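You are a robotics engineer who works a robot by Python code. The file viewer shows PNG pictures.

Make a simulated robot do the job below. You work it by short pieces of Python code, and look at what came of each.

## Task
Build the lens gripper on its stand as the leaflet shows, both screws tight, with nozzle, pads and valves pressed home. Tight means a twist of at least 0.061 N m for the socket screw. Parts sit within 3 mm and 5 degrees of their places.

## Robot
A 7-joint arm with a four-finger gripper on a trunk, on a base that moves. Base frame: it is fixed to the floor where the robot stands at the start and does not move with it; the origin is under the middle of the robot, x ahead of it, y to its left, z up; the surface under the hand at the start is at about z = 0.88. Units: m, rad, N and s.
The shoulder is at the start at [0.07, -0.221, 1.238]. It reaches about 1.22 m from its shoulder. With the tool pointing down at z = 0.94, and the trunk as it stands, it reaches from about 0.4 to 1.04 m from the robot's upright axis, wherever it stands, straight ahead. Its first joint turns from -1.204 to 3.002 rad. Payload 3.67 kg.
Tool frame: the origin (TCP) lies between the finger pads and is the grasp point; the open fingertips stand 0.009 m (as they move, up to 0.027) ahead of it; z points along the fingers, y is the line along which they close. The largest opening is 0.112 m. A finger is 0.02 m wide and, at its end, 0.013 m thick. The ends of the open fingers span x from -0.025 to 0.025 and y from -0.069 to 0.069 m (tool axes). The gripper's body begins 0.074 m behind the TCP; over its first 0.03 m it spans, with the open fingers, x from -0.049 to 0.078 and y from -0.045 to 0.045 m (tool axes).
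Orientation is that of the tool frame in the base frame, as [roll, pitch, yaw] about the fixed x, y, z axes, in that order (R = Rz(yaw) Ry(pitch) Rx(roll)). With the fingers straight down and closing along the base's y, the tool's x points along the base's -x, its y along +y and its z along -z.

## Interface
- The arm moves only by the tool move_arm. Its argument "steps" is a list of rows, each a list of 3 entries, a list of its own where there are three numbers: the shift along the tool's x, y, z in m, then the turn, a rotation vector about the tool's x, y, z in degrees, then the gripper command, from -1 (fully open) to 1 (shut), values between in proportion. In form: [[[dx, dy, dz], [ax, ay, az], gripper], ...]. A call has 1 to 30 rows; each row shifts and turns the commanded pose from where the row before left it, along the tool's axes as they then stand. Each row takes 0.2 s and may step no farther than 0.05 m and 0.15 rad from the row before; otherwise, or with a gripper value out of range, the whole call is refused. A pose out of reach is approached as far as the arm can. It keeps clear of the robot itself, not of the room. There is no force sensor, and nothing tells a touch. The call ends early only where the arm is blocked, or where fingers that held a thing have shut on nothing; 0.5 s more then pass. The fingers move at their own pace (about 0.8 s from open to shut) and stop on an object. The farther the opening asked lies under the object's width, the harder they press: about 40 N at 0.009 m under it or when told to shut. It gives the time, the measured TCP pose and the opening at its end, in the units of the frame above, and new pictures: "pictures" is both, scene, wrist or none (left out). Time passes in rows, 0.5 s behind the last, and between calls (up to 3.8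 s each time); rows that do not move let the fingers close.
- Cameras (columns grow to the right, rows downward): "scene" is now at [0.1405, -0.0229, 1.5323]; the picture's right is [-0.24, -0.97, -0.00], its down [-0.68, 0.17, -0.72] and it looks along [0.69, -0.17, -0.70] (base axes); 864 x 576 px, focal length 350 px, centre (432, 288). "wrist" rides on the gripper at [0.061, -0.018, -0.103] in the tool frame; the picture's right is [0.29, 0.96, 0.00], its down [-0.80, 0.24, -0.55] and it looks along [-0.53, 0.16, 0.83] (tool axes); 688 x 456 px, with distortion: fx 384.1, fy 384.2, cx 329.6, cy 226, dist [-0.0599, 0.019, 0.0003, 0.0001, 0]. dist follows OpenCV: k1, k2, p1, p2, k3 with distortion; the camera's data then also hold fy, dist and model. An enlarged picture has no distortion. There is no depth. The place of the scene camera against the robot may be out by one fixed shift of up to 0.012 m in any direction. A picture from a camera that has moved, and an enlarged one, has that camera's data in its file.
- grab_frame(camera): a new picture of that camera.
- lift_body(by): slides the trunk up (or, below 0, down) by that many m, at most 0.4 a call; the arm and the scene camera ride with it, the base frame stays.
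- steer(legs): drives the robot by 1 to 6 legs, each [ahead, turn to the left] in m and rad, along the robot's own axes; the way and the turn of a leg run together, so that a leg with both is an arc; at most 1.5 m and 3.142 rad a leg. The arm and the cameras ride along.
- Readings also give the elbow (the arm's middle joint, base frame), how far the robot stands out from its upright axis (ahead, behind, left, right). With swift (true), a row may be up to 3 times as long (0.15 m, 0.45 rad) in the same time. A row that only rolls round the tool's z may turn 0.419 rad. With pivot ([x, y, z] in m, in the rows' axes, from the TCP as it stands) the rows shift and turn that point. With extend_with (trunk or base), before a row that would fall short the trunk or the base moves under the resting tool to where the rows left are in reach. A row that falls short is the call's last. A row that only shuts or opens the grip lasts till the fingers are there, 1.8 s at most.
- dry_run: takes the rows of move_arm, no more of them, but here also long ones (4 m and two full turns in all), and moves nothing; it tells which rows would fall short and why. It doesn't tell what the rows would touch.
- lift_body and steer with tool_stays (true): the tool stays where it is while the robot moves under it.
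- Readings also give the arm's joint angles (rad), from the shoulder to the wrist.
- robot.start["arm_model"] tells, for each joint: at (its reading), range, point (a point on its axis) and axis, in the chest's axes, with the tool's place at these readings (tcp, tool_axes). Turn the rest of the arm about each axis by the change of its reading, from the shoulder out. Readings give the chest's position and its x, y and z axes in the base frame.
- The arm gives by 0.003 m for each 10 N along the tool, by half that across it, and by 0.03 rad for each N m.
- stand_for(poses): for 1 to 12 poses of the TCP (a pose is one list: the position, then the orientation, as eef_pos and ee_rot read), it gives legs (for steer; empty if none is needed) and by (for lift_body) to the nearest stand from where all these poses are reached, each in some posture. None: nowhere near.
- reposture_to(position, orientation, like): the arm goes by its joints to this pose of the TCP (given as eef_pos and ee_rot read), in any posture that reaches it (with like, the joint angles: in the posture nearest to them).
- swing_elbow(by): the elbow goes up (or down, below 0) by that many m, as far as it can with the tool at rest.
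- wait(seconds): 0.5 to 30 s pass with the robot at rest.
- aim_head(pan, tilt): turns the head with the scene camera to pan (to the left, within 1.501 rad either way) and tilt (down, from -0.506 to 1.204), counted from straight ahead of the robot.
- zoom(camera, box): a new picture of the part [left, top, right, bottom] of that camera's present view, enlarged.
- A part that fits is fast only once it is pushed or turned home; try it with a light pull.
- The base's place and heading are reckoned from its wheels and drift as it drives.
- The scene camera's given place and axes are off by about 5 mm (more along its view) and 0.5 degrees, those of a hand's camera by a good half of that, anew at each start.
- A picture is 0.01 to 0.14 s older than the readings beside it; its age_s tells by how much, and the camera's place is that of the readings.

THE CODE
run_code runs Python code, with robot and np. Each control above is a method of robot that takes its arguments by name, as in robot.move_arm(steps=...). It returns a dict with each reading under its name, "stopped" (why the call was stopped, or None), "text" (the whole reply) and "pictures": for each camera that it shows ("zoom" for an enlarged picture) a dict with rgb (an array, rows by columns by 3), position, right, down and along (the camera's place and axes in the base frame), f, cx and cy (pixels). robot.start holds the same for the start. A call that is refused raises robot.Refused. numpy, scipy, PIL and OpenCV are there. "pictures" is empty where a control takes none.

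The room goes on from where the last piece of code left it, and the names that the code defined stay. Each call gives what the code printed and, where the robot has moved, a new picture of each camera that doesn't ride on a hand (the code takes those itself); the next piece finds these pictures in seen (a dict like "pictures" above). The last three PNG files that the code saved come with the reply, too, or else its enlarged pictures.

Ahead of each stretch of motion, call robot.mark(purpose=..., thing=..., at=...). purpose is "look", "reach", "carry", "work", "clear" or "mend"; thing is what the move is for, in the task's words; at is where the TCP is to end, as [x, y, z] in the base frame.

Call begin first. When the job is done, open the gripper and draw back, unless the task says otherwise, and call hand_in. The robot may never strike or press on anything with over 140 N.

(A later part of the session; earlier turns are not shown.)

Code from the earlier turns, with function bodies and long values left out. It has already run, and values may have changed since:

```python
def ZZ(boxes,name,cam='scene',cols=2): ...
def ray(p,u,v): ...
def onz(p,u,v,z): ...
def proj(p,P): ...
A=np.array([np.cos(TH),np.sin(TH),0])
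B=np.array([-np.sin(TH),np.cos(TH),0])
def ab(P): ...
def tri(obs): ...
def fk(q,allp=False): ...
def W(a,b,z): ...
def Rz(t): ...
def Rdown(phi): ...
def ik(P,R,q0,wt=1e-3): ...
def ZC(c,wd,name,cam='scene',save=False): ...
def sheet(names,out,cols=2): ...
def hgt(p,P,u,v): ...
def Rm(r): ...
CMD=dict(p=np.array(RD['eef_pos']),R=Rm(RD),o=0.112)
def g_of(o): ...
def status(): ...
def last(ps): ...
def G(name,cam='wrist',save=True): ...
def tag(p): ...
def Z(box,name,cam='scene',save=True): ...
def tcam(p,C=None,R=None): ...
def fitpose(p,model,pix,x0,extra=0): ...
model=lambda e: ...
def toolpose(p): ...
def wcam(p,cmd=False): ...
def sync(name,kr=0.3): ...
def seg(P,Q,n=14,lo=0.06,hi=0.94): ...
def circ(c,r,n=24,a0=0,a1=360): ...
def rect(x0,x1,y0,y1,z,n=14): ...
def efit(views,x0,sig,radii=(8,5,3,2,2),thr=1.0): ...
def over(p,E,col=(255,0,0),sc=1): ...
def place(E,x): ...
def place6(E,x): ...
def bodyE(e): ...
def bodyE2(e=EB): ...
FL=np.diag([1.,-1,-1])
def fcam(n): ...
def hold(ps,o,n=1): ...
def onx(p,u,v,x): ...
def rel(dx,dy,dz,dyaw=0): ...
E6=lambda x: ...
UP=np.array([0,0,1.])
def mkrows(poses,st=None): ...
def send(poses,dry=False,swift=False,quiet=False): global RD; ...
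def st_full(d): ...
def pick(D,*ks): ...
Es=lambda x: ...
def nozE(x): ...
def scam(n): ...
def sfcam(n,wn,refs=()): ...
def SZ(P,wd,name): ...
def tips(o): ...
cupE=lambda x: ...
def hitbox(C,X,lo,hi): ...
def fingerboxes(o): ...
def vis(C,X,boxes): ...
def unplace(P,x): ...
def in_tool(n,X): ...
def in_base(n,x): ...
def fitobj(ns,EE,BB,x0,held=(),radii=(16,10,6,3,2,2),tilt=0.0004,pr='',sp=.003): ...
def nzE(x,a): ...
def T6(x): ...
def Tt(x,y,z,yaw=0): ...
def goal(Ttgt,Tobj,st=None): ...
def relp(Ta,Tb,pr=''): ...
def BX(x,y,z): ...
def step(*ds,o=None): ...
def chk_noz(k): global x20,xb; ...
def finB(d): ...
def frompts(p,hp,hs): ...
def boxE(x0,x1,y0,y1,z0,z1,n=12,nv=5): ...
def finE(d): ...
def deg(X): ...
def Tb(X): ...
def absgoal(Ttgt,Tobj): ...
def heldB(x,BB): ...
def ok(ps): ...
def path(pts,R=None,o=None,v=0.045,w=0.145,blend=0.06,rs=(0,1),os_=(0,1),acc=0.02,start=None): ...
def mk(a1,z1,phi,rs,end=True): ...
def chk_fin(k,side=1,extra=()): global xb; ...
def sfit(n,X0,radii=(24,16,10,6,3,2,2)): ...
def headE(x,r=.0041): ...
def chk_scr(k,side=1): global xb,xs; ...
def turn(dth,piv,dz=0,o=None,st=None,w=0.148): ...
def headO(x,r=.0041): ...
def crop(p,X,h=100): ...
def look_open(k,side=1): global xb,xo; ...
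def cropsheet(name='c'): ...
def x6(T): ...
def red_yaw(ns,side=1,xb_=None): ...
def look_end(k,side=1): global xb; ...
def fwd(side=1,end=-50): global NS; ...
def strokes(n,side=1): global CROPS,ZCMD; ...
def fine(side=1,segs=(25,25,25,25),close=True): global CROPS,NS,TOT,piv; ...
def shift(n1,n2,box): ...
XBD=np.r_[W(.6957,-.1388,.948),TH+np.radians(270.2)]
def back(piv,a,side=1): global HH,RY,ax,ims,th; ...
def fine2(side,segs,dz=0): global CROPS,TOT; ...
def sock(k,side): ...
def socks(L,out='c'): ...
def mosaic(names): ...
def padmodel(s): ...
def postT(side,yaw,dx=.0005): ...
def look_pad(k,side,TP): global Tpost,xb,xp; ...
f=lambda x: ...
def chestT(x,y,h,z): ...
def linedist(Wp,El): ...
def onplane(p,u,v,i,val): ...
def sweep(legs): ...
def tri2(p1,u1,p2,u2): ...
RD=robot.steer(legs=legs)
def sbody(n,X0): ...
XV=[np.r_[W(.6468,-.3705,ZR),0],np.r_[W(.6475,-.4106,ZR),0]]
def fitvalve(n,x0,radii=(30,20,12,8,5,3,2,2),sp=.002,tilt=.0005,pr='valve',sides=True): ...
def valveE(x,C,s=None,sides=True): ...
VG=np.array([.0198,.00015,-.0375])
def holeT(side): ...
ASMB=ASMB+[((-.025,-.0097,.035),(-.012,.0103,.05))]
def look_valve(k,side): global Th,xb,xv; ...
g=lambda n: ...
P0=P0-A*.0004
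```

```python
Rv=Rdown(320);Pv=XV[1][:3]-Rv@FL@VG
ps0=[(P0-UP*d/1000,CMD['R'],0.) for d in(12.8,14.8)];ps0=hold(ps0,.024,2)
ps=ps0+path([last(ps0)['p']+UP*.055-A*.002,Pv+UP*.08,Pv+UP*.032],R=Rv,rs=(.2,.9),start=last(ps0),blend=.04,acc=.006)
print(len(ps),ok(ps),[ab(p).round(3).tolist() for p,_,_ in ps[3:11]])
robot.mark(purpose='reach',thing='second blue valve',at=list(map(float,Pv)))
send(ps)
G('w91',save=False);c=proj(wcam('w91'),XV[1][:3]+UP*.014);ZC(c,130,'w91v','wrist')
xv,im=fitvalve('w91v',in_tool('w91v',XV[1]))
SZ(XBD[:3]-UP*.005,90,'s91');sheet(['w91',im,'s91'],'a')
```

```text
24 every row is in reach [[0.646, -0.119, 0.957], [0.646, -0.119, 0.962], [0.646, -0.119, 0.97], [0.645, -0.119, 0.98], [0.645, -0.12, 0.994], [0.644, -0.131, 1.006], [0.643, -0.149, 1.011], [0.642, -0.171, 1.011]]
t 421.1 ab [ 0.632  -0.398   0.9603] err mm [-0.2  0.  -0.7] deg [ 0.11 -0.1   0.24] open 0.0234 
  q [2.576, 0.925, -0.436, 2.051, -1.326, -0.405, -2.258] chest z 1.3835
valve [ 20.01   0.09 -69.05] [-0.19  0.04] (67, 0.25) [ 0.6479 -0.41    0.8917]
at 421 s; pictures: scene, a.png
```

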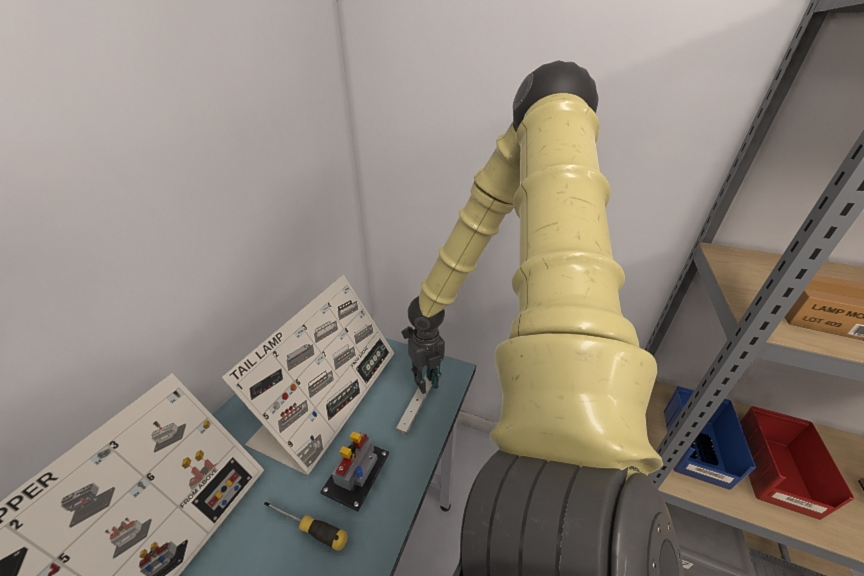

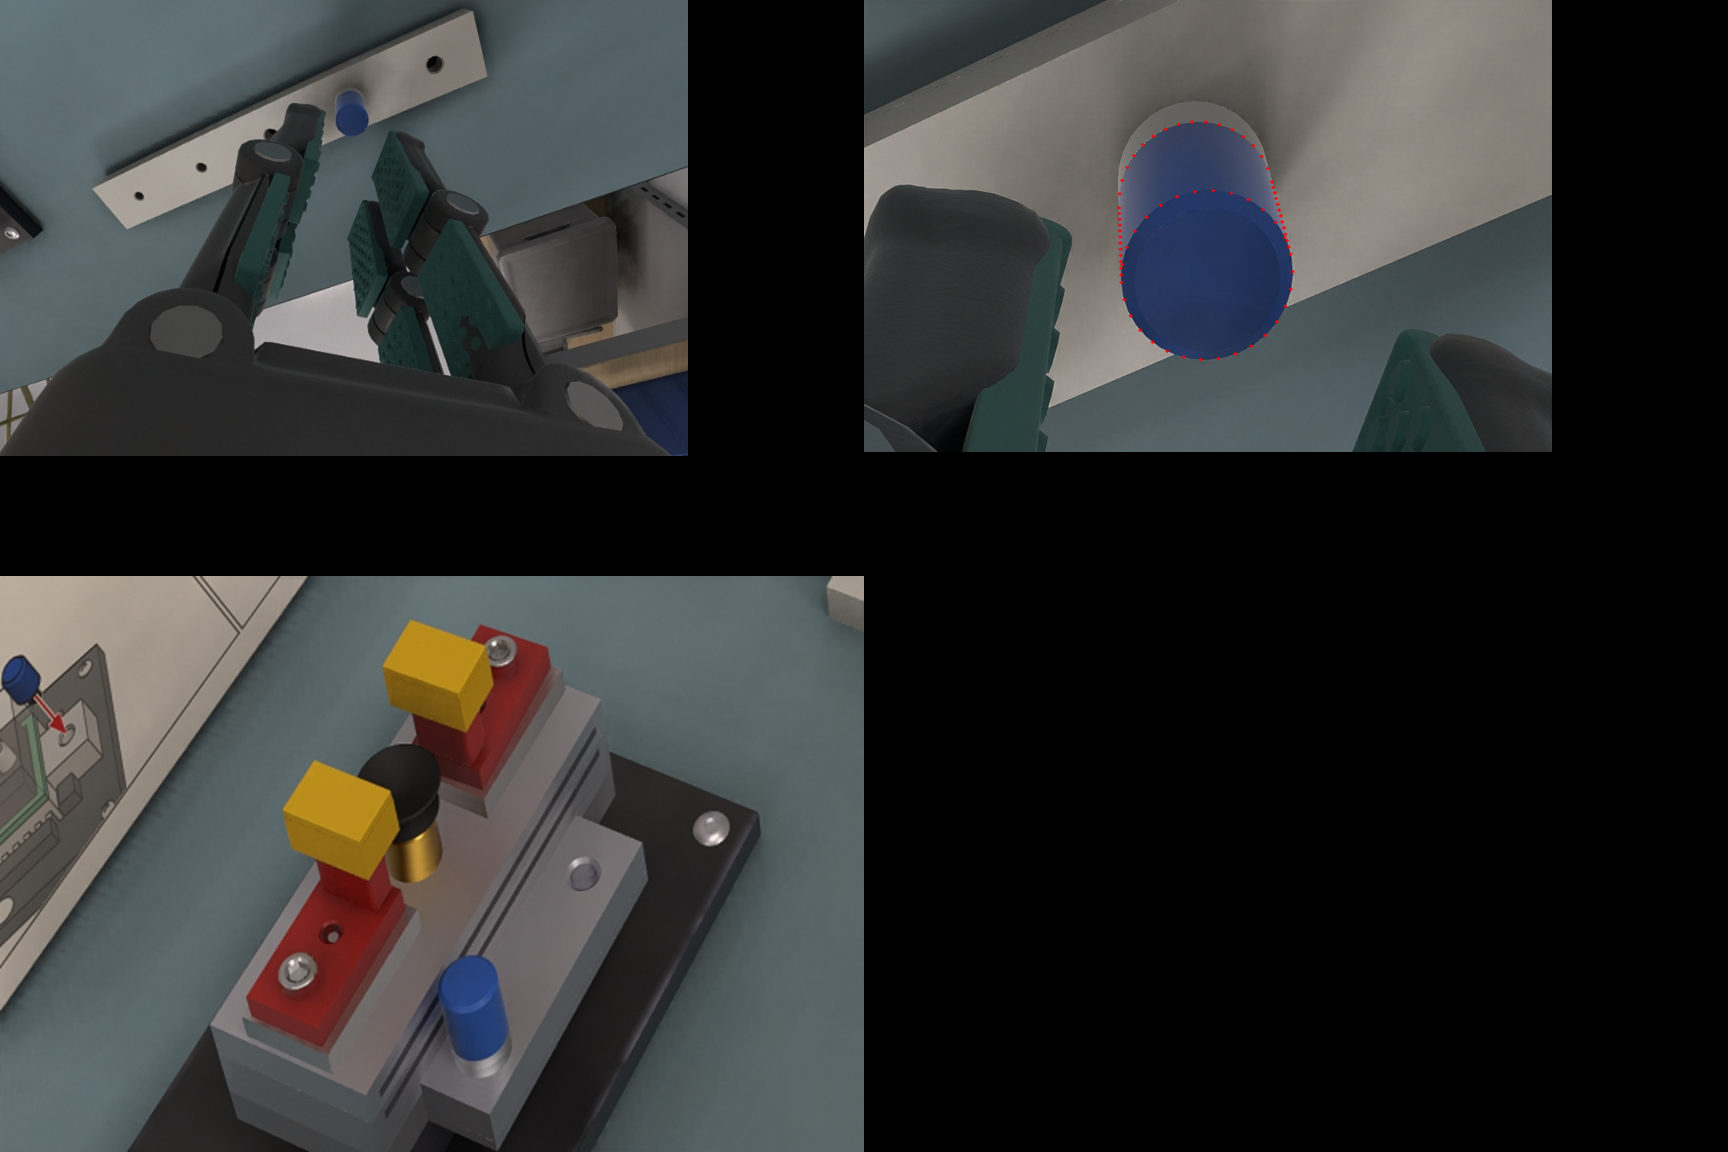

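```python
sync('w91')
P,R=rel(*(xv[:3]-VG))
ps=path([P],acc=.004);ps=hold(ps,CMD['o'],1);ps=hold(ps,0.,3)
send(ps)
ZC((352,135),150,'w92v','wrist');xv,im=fitvalve('w92v',np.r_[VG,0,0,0],tilt=.01,radii=(25,16,12,8,5,3,2,2));sheet([im],'a')
XH=xv.copy();sync('w92v')
XBD[:3]=W(.6944,-.1398,.948)
P,R=absgoal(Tb(XBD)@holeT(1)@Tt(-.001,0,.024),Tt(*XH[:3]));print(ab(P))
ps=path([CMD['p']+UP*.085,P+UP*.025-A*.004,P],R=R,rs=(.2,.88),blend=.05,acc=.005);print(len(ps),ok(ps))
```

```text
t 423.6 ab [ 0.6313 -0.3983  0.9285] err mm [-1.1 -0.7 -0.7] deg [ 0.08 -0.05  0.18] open 0.0132 
  q [2.478, 0.937, -0.389, 2.021, -1.379, -0.363, -2.204] chest z 1.3839
valve [ 20.08  -0.   -37.59] [-0.28  0.09] (36, 0.13) [ 0.6472 -0.4113  0.8916]
[ 0.6446 -0.1625  0.9856]
21 every row is in reach
at 424 s; pictures: scene, a.png
```

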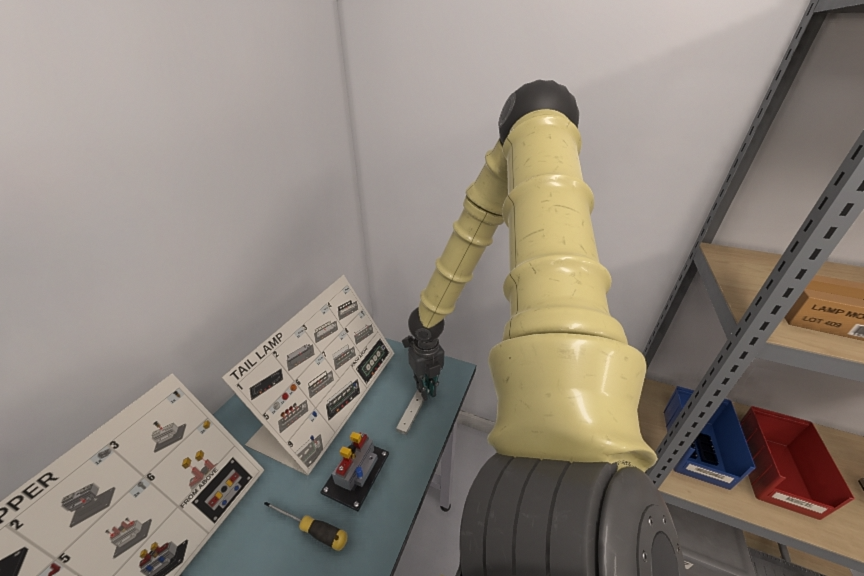

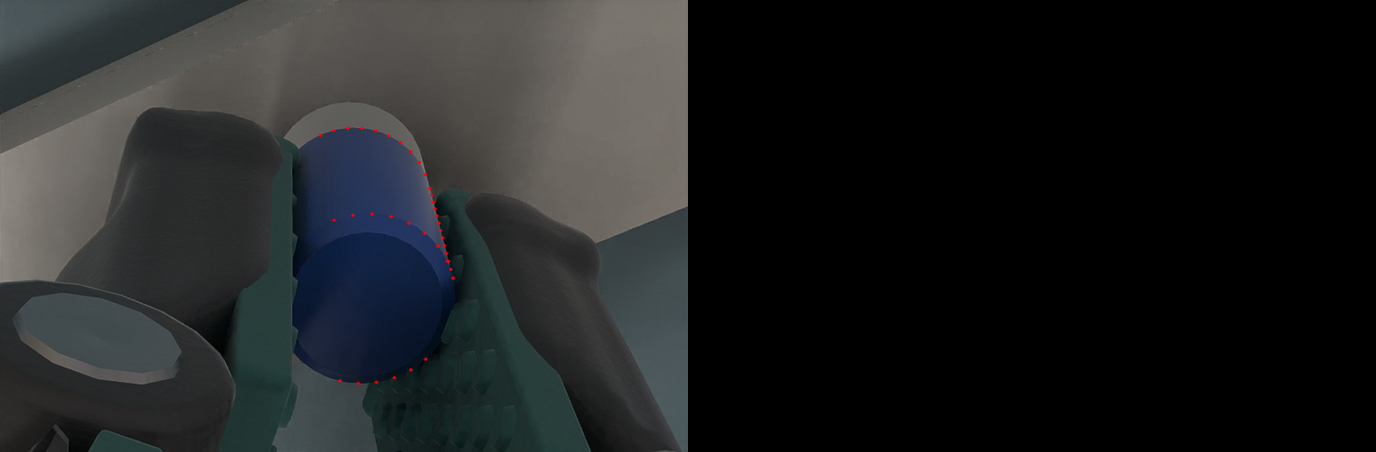

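```python
robot.mark(purpose='carry',thing='second blue valve',at=list(map(float,P-UP*.024+A*.001)))
send(ps)
ASMB=ASMB+[((-.029,-.036,-.0245),(-.015,-.022,.004))]
sheet(look_valve('v93',1),'a')
```

```text
t 428.3 ab [ 0.6451 -0.1633  0.9857] err mm [ 0.5 -0.8  0.1] deg [ 0.09 -0.06 -0.23] open 0.0132 
  q [2.393, 0.752, -0.086, 2.409, -1.955, -0.494, -1.958] chest z 1.3838
valve [ 20.16  -0.01 -37.41] [-0.4   0.07] (36, 0.14) [ 0.6663 -0.1633  0.9484]
body tool mm [ 49.01  22.43 -36.92] deg [-89.67  -0.04   0.06] (93, 0.24) | table [ 0.6949 -0.1405  0.949 ] 271.0
valve on ledge rel mm [ 0.02 -0.27 23.46] deg [-0.35  0.01 -0.33]
at 428 s; pictures: scene, a.png
```

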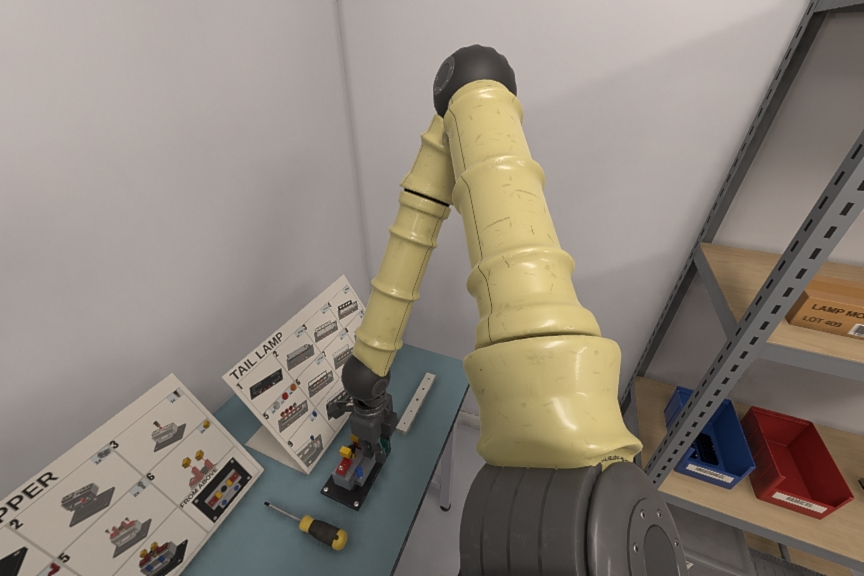

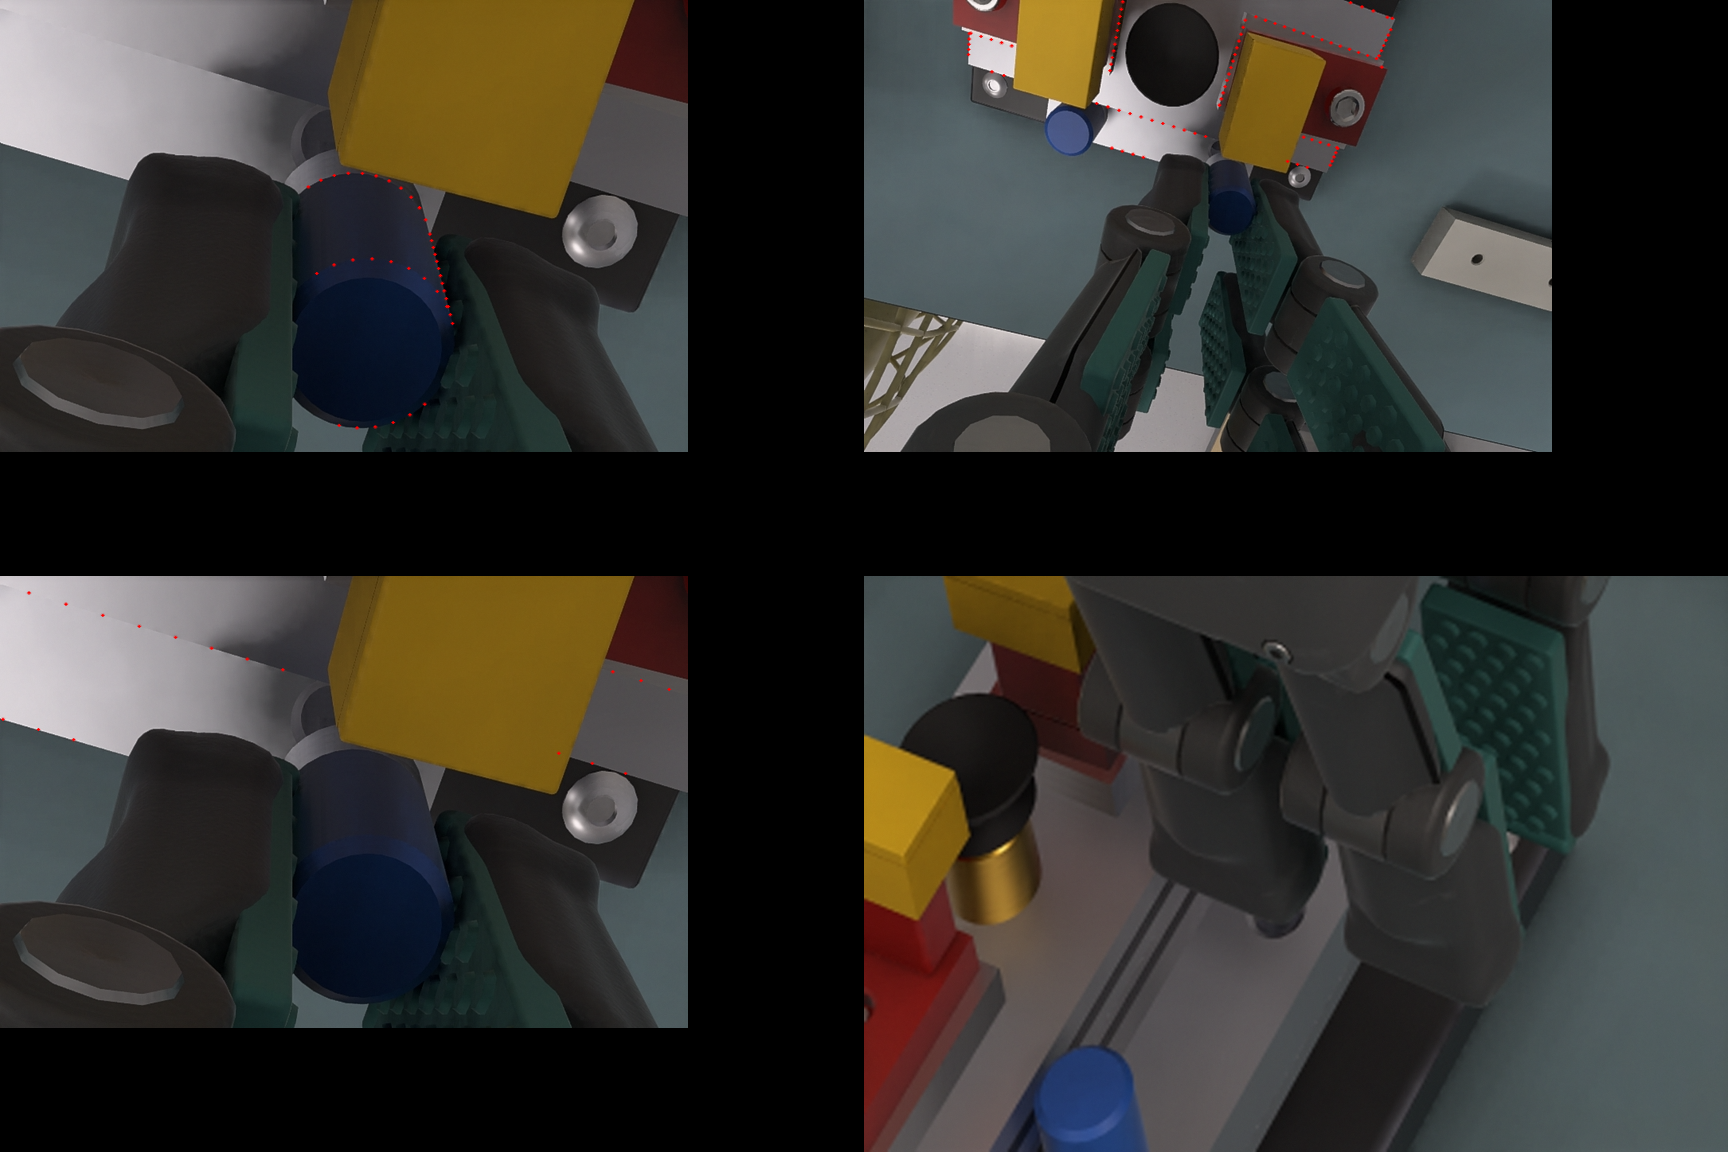

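```python
sync('v93f');XH=xv.copy()
P,R=rel(*((Th@[0,0,.0095,1])[:3]-xv[:3]))
send(path([P],acc=.003))
ims=look_valve('v94',1);relp(Th,T6(XH),'with the earlier grip');sheet(ims,'a')
```

```text
t 429.5 ab [ 0.6443 -0.1618  0.9724] err mm [-1.7  1.5  0.6] deg [ 0.08 -0.04 -0.19] open 0.0132 
  q [2.353, 0.77, -0.065, 2.396, -1.997, -0.508, -1.927] chest z 1.3837
valve [ 20.11   0.02 -37.34] [-0.35  0.22] (27, 0.22) [ 0.6652 -0.1614  0.9345]
body tool mm [ 48.97  20.87 -23.82] deg [-89.6   -0.09   0.09] (95, 0.24) | table [ 0.6938 -0.1402  0.9481] 271.05
valve on ledge rel mm [ 0.01  1.37 10.41] deg [-0.26  0.14 -0.4 ]
with the earlier grip rel mm [ 0.06  1.34 10.34] deg [-0.31 -0.02 -0.4 ]
at 429 s; pictures: scene, a.png
```

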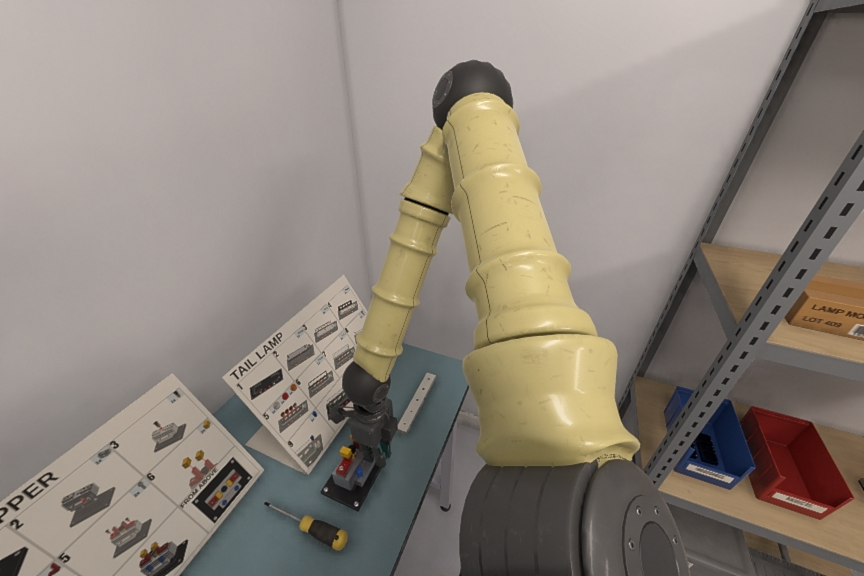

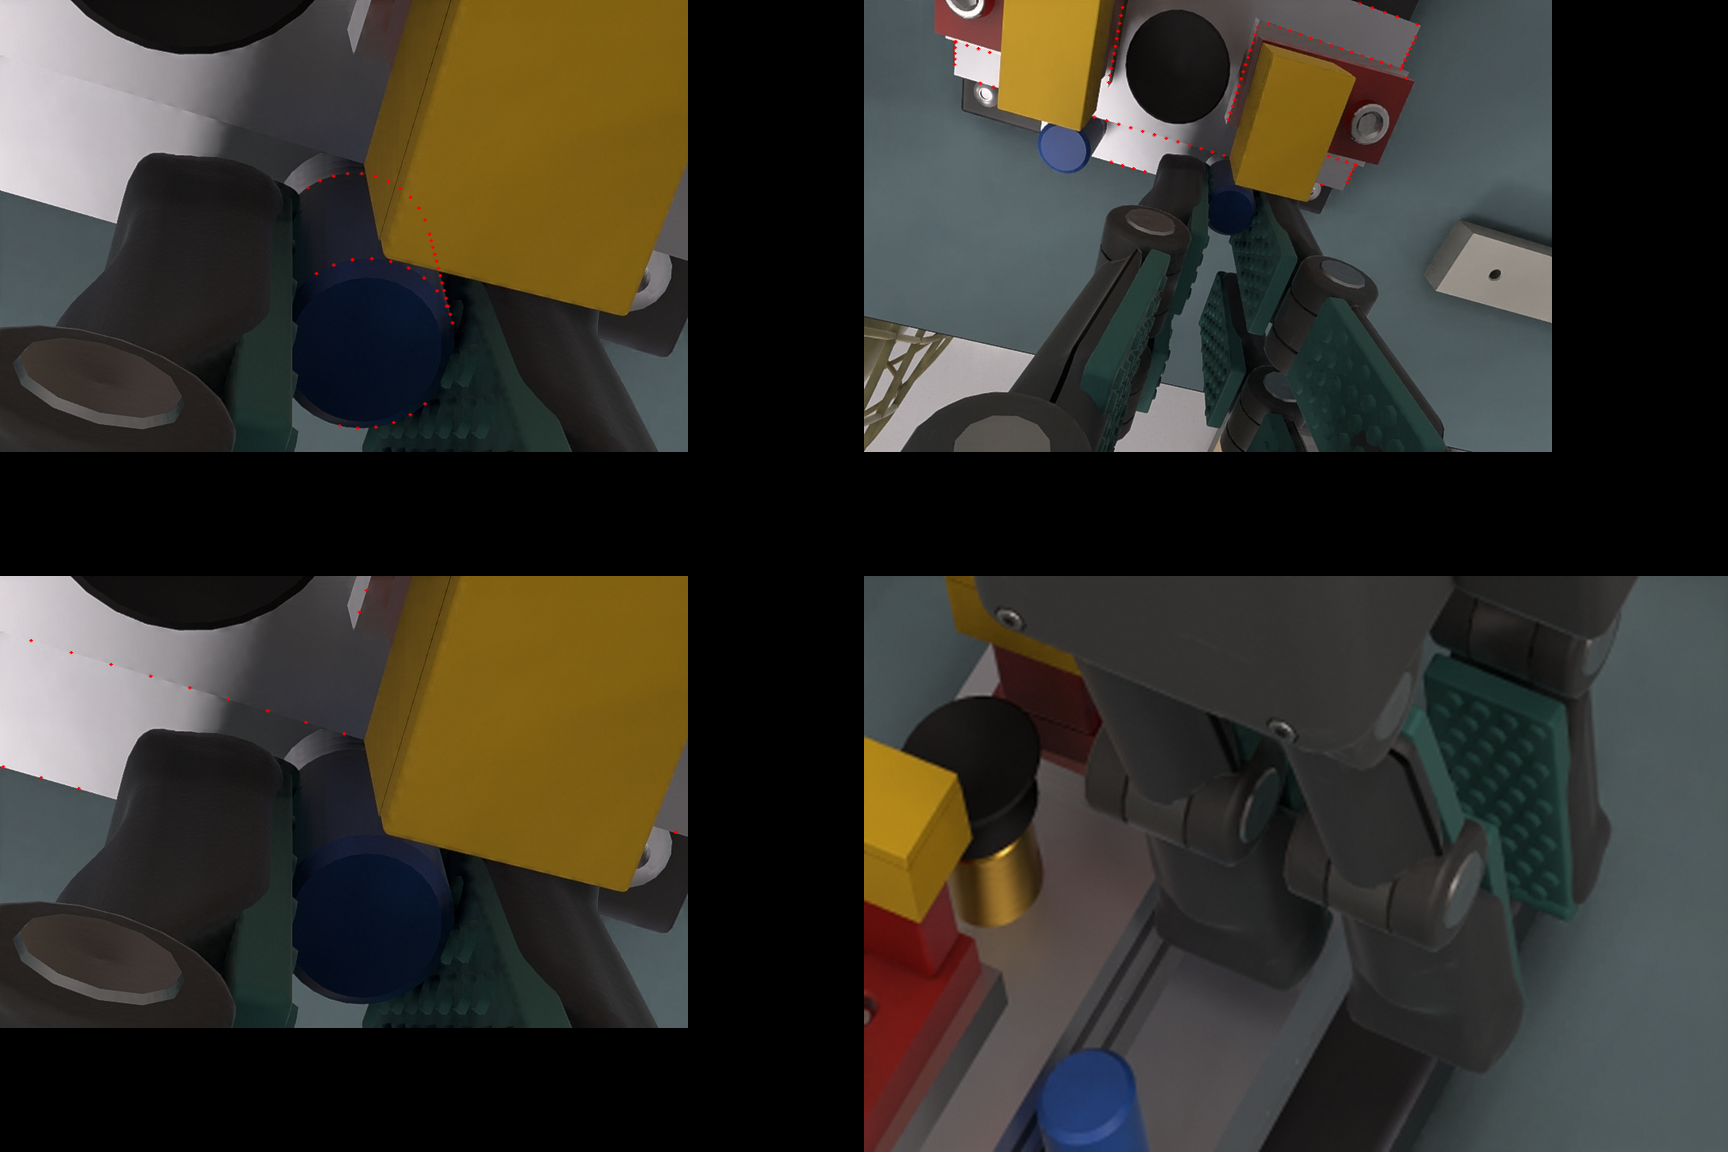

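```python
P0,_=rel(.0001,-.0011,0)
send([(P0-UP*d/1000,CMD['R'],0.) for d in(.6,2,4,6)])
ims=look_valve('v95',1);relp(Th,T6(XH),'with the earlier grip');sheet(ims,'a')
```

```text
t 430.6 ab [ 0.6458 -0.1617  0.9681] err mm [-0.3  2.7  2.3] deg [ 0.02 -0.27 -0.3 ] open 0.0132 
  q [2.34, 0.782, -0.059, 2.395, -2.021, -0.517, -1.909] chest z 1.3838
valve [ 20.14   0.02 -37.34] [-0.33  0.19] (20, 0.14) [ 0.6665 -0.1619  0.9307]
body tool mm [ 49.09  22.3  -19.8 ] deg [-89.45   0.01   0.33] (92, 0.25) | table [ 0.6952 -0.1394  0.9484] 271.03
valve on ledge rel mm [-0.05 -0.    6.29] deg [-0.33 -0.14 -0.55]
with the earlier grip rel mm [-0.04 -0.03  6.22] deg [-0.4  -0.26 -0.55]
at 431 s; pictures: scene, a.png
```

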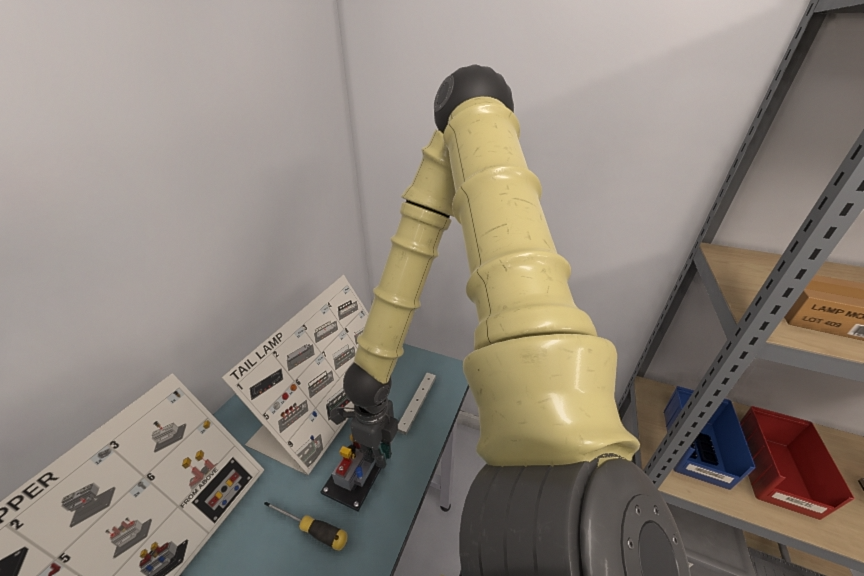

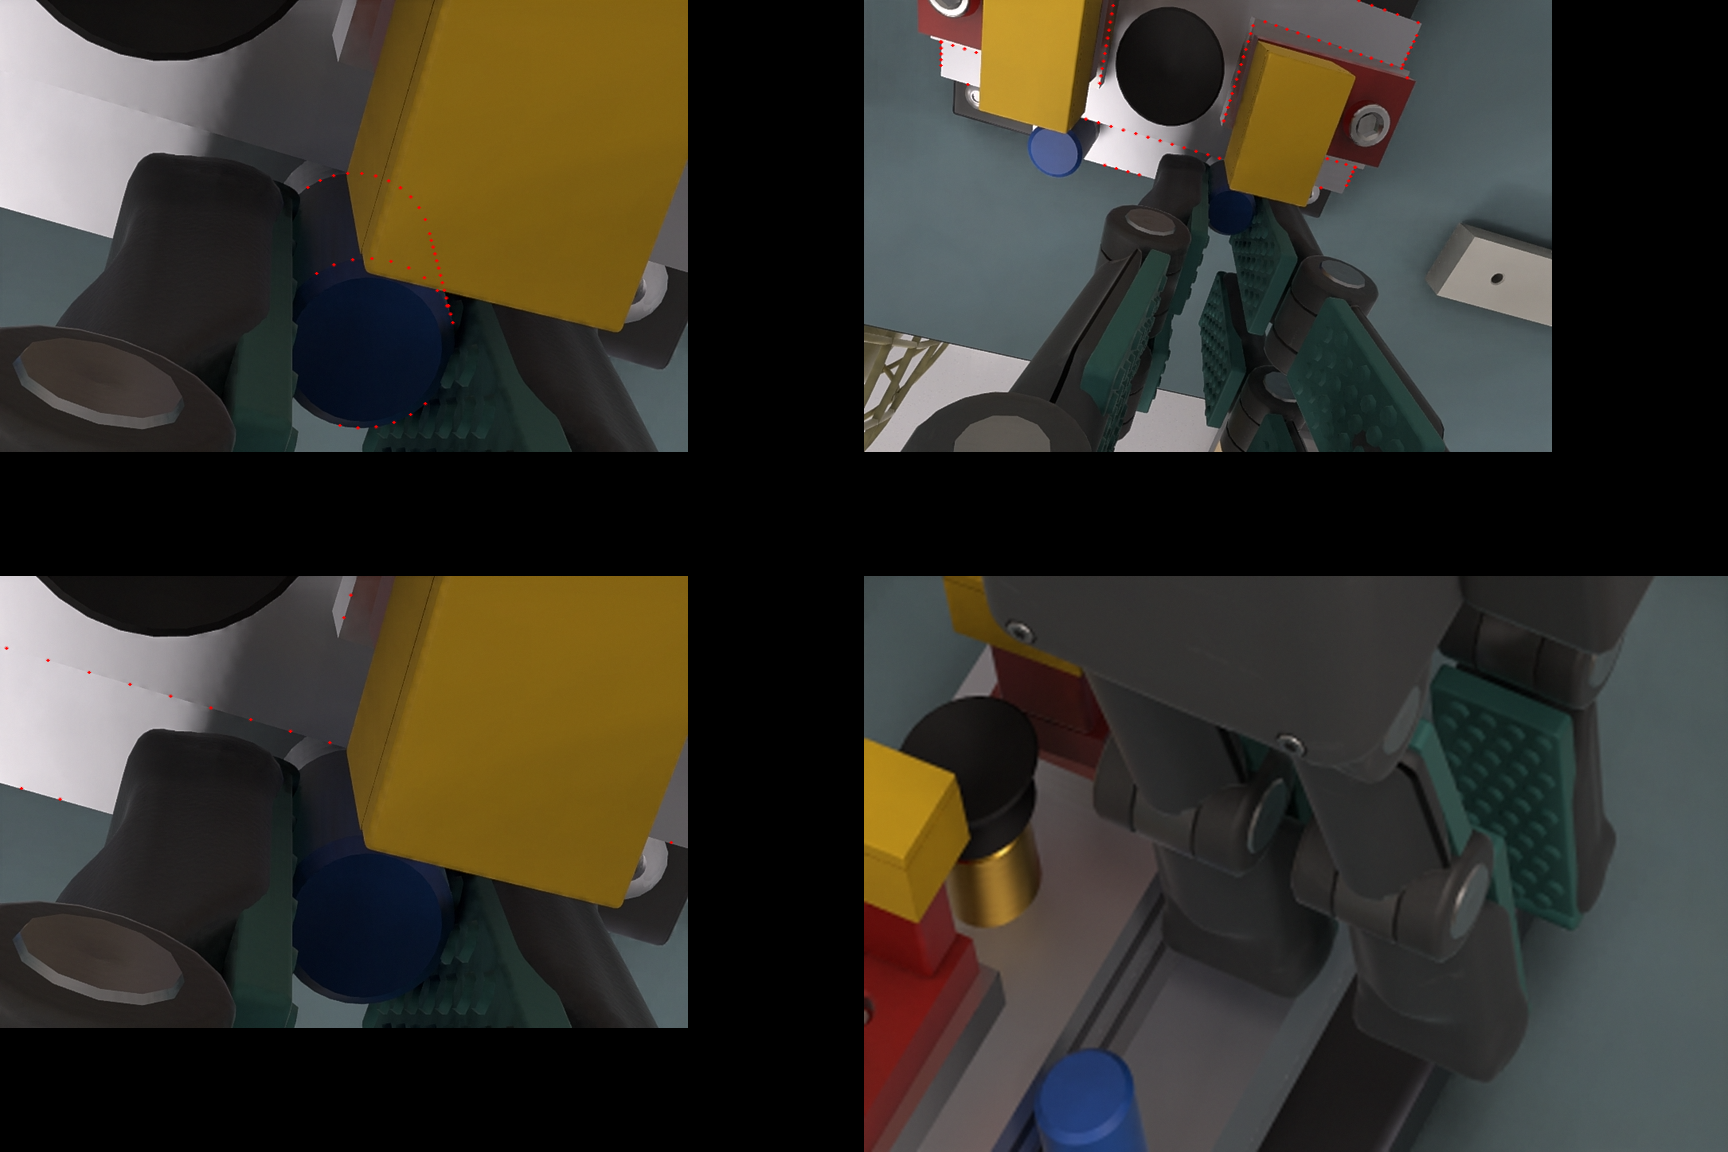

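```python
robot.mark(purpose='work',thing='second blue valve',at=list(map(float,np.array(RD['eef_pos'])-UP*.006)))
P0=P0+B*.0004
send([(P0+A*.0001*i-UP*d/1000,CMD['R'],0.) for i,d in enumerate((8,10,12,13.8,15.4,16.8,17.9),1)])
ims=look_valve('v96',1);relp(Th,T6(XH),'with the earlier grip');sheet(ims,'a')
```

```text
t 432.1 ab [ 0.6448 -0.1625  0.9616] err mm [-2.1  1.5  7.7] deg [-0.1  -0.73 -0.19] open 0.0132 
  q [2.321, 0.803, -0.042, 2.389, -2.049, -0.536, -1.897] chest z 1.3846
valve [ 20.28  -0.08 -37.35] [-0.55 -0.15] (11, 0.2) [ 0.6656 -0.1621  0.9242]
body tool mm [ 48.86  22.03 -13.27] deg [-89.71   0.16   0.7 ] (92, 0.25) | table [ 0.6937 -0.1396  0.9485] 270.89
valve on ledge rel mm [ 0.6  -0.03 -0.36] deg [-0.72 -0.85 -0.29]
with the earlier grip rel mm [ 0.48  0.04 -0.43] deg [-0.56 -0.63 -0.29]
at 432 s; pictures: scene, a.png
```

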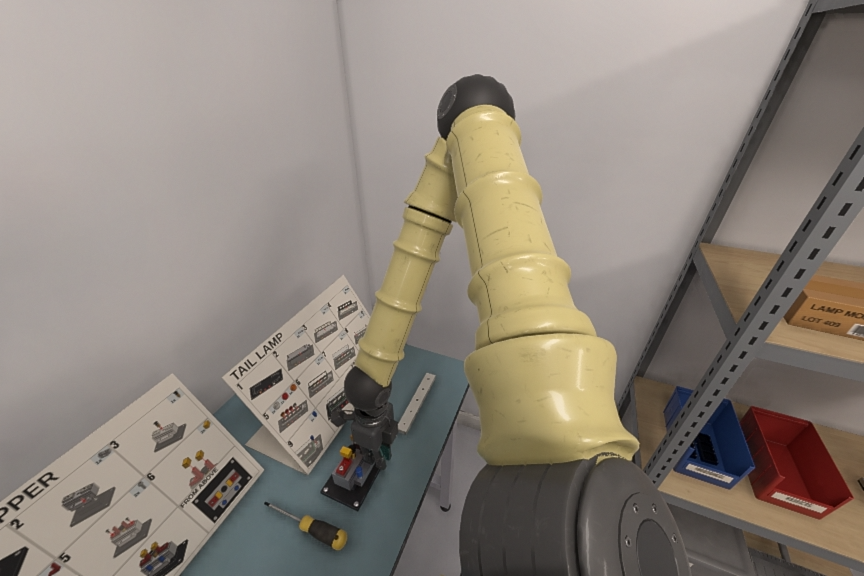

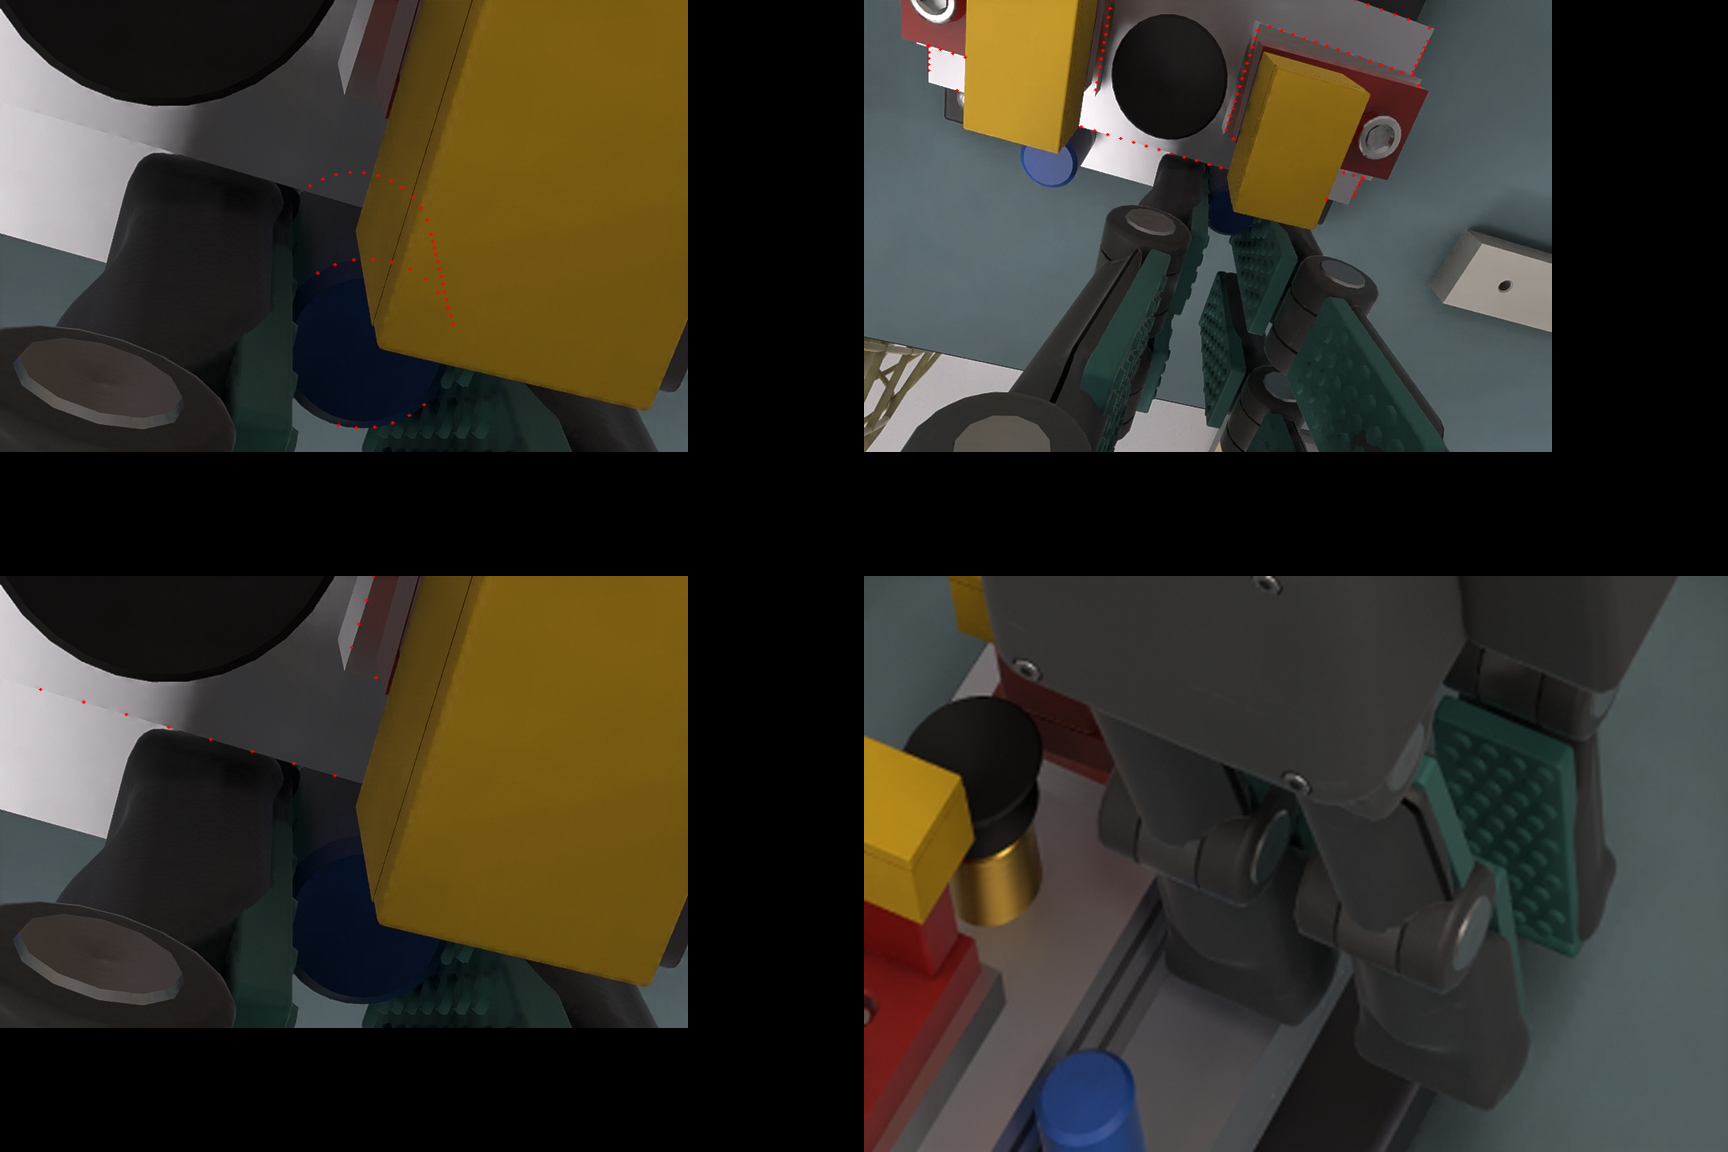

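```python
send([(P0-UP*d/1000,CMD['R'],0.) for d in(14.8,12,9.8,8.3)])
ims=look_valve('v97',1);relp(Th,T6(XH),'with the earlier grip');sheet(ims,'a')
```

```text
t 433.2 ab [ 0.6452 -0.1622  0.9614] err mm [-1.   1.7 -2.1] deg [ 0.19  0.13 -0.02] open 0.0132 
  q [2.327, 0.784, -0.054, 2.386, -2.016, -0.515, -1.92] chest z 1.3837
valve [ 19.88   0.1  -37.55] [-0.22  0.48] (12, 0.14) [ 0.6658 -0.1621  0.9242]
body tool mm [ 49.33  22.19 -13.65] deg [-89.78  -0.23  -0.05] (88, 0.28) | table [ 0.695  -0.1397  0.9482] 270.97
valve on ledge rel mm [-0.56  0.13  0.04] deg [ 0.01  0.53 -0.22]
with the earlier grip rel mm [-0.28  0.01  0.18] deg [-0.17  0.12 -0.22]
at 433 s; pictures: scene, a.png
```

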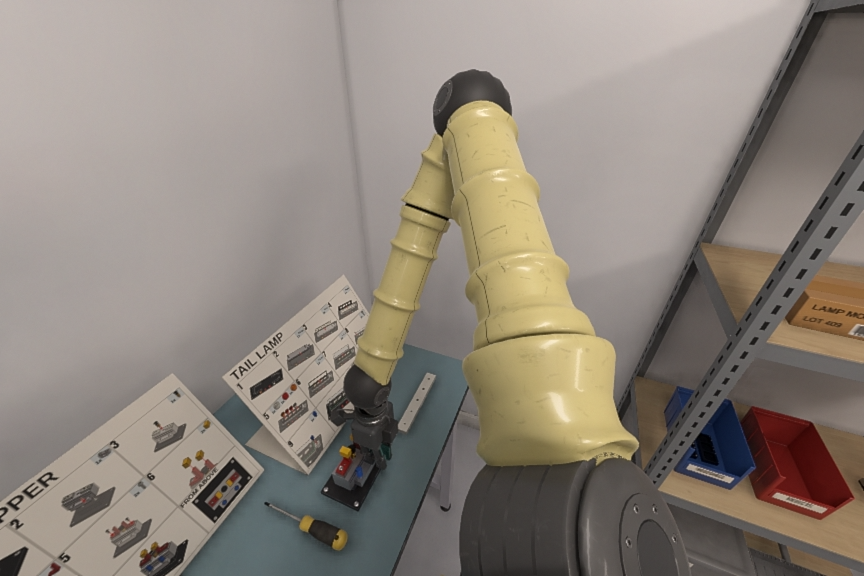

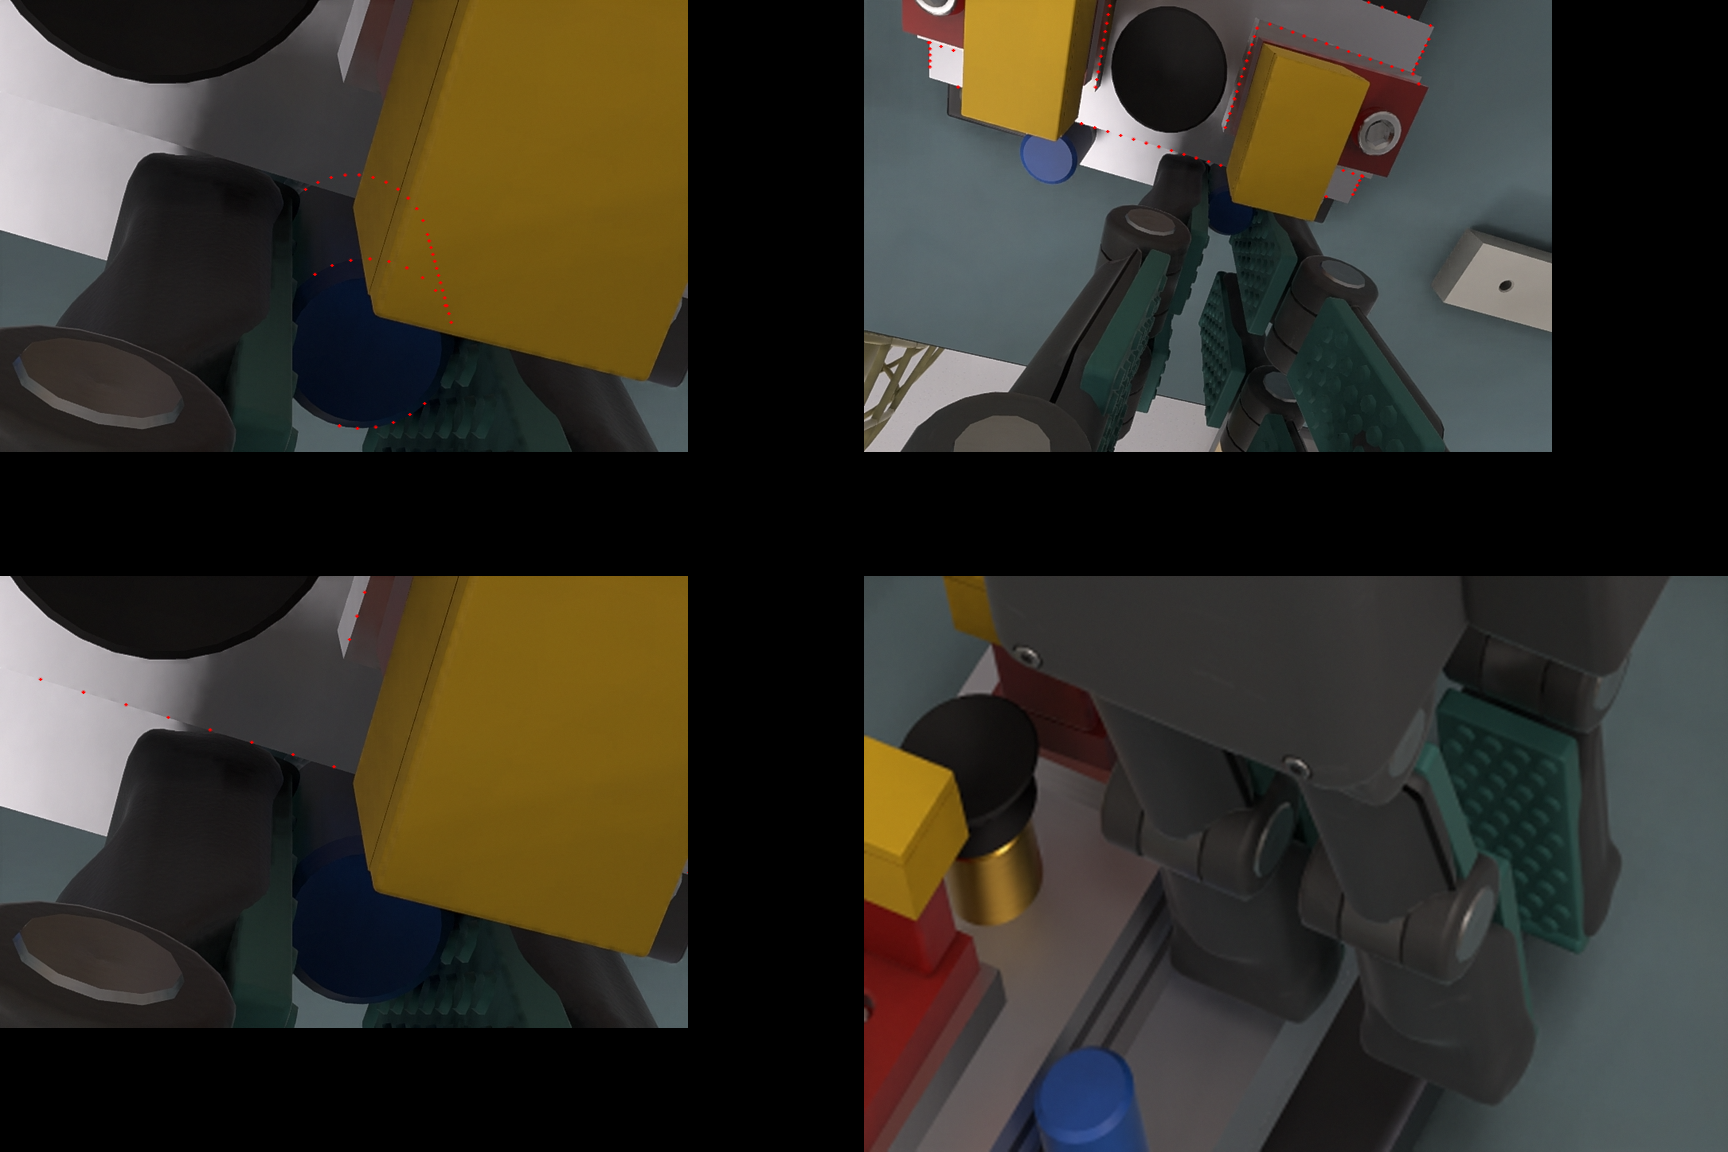

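```python
send([(P0-UP*d/1000,CMD['R'],0.) for d in(6.8,)])
ims=look_valve('v98',1);relp(Th,T6(XH),'with the earlier grip');sheet(ims,'a')
```

```text
t 433.7 ab [ 0.6447 -0.163   0.9631] err mm [-1.4  1.  -1.9] deg [ 0.08  0.13 -0.02] open 0.0132 
  q [2.33, 0.78, -0.054, 2.388, -2.012, -0.515, -1.918] chest z 1.3839
valve [ 20.23  -0.06 -37.37] [-0.55 -0.08] (23, 0.06) [ 0.6659 -0.1623  0.9259]
body tool mm [ 49.85  22.4  -14.31] deg [-89.54  -0.13  -0.08] (83, 0.31) | table [ 0.6952 -0.1395  0.949 ] 271.22
valve on ledge rel mm [-0.83 -0.17  0.93] deg [-0.42  0.   -0.46]
with the earlier grip rel mm [-0.9  -0.11  0.89] deg [-0.27  0.14 -0.46]
at 434 s; pictures: scene, a.png
```

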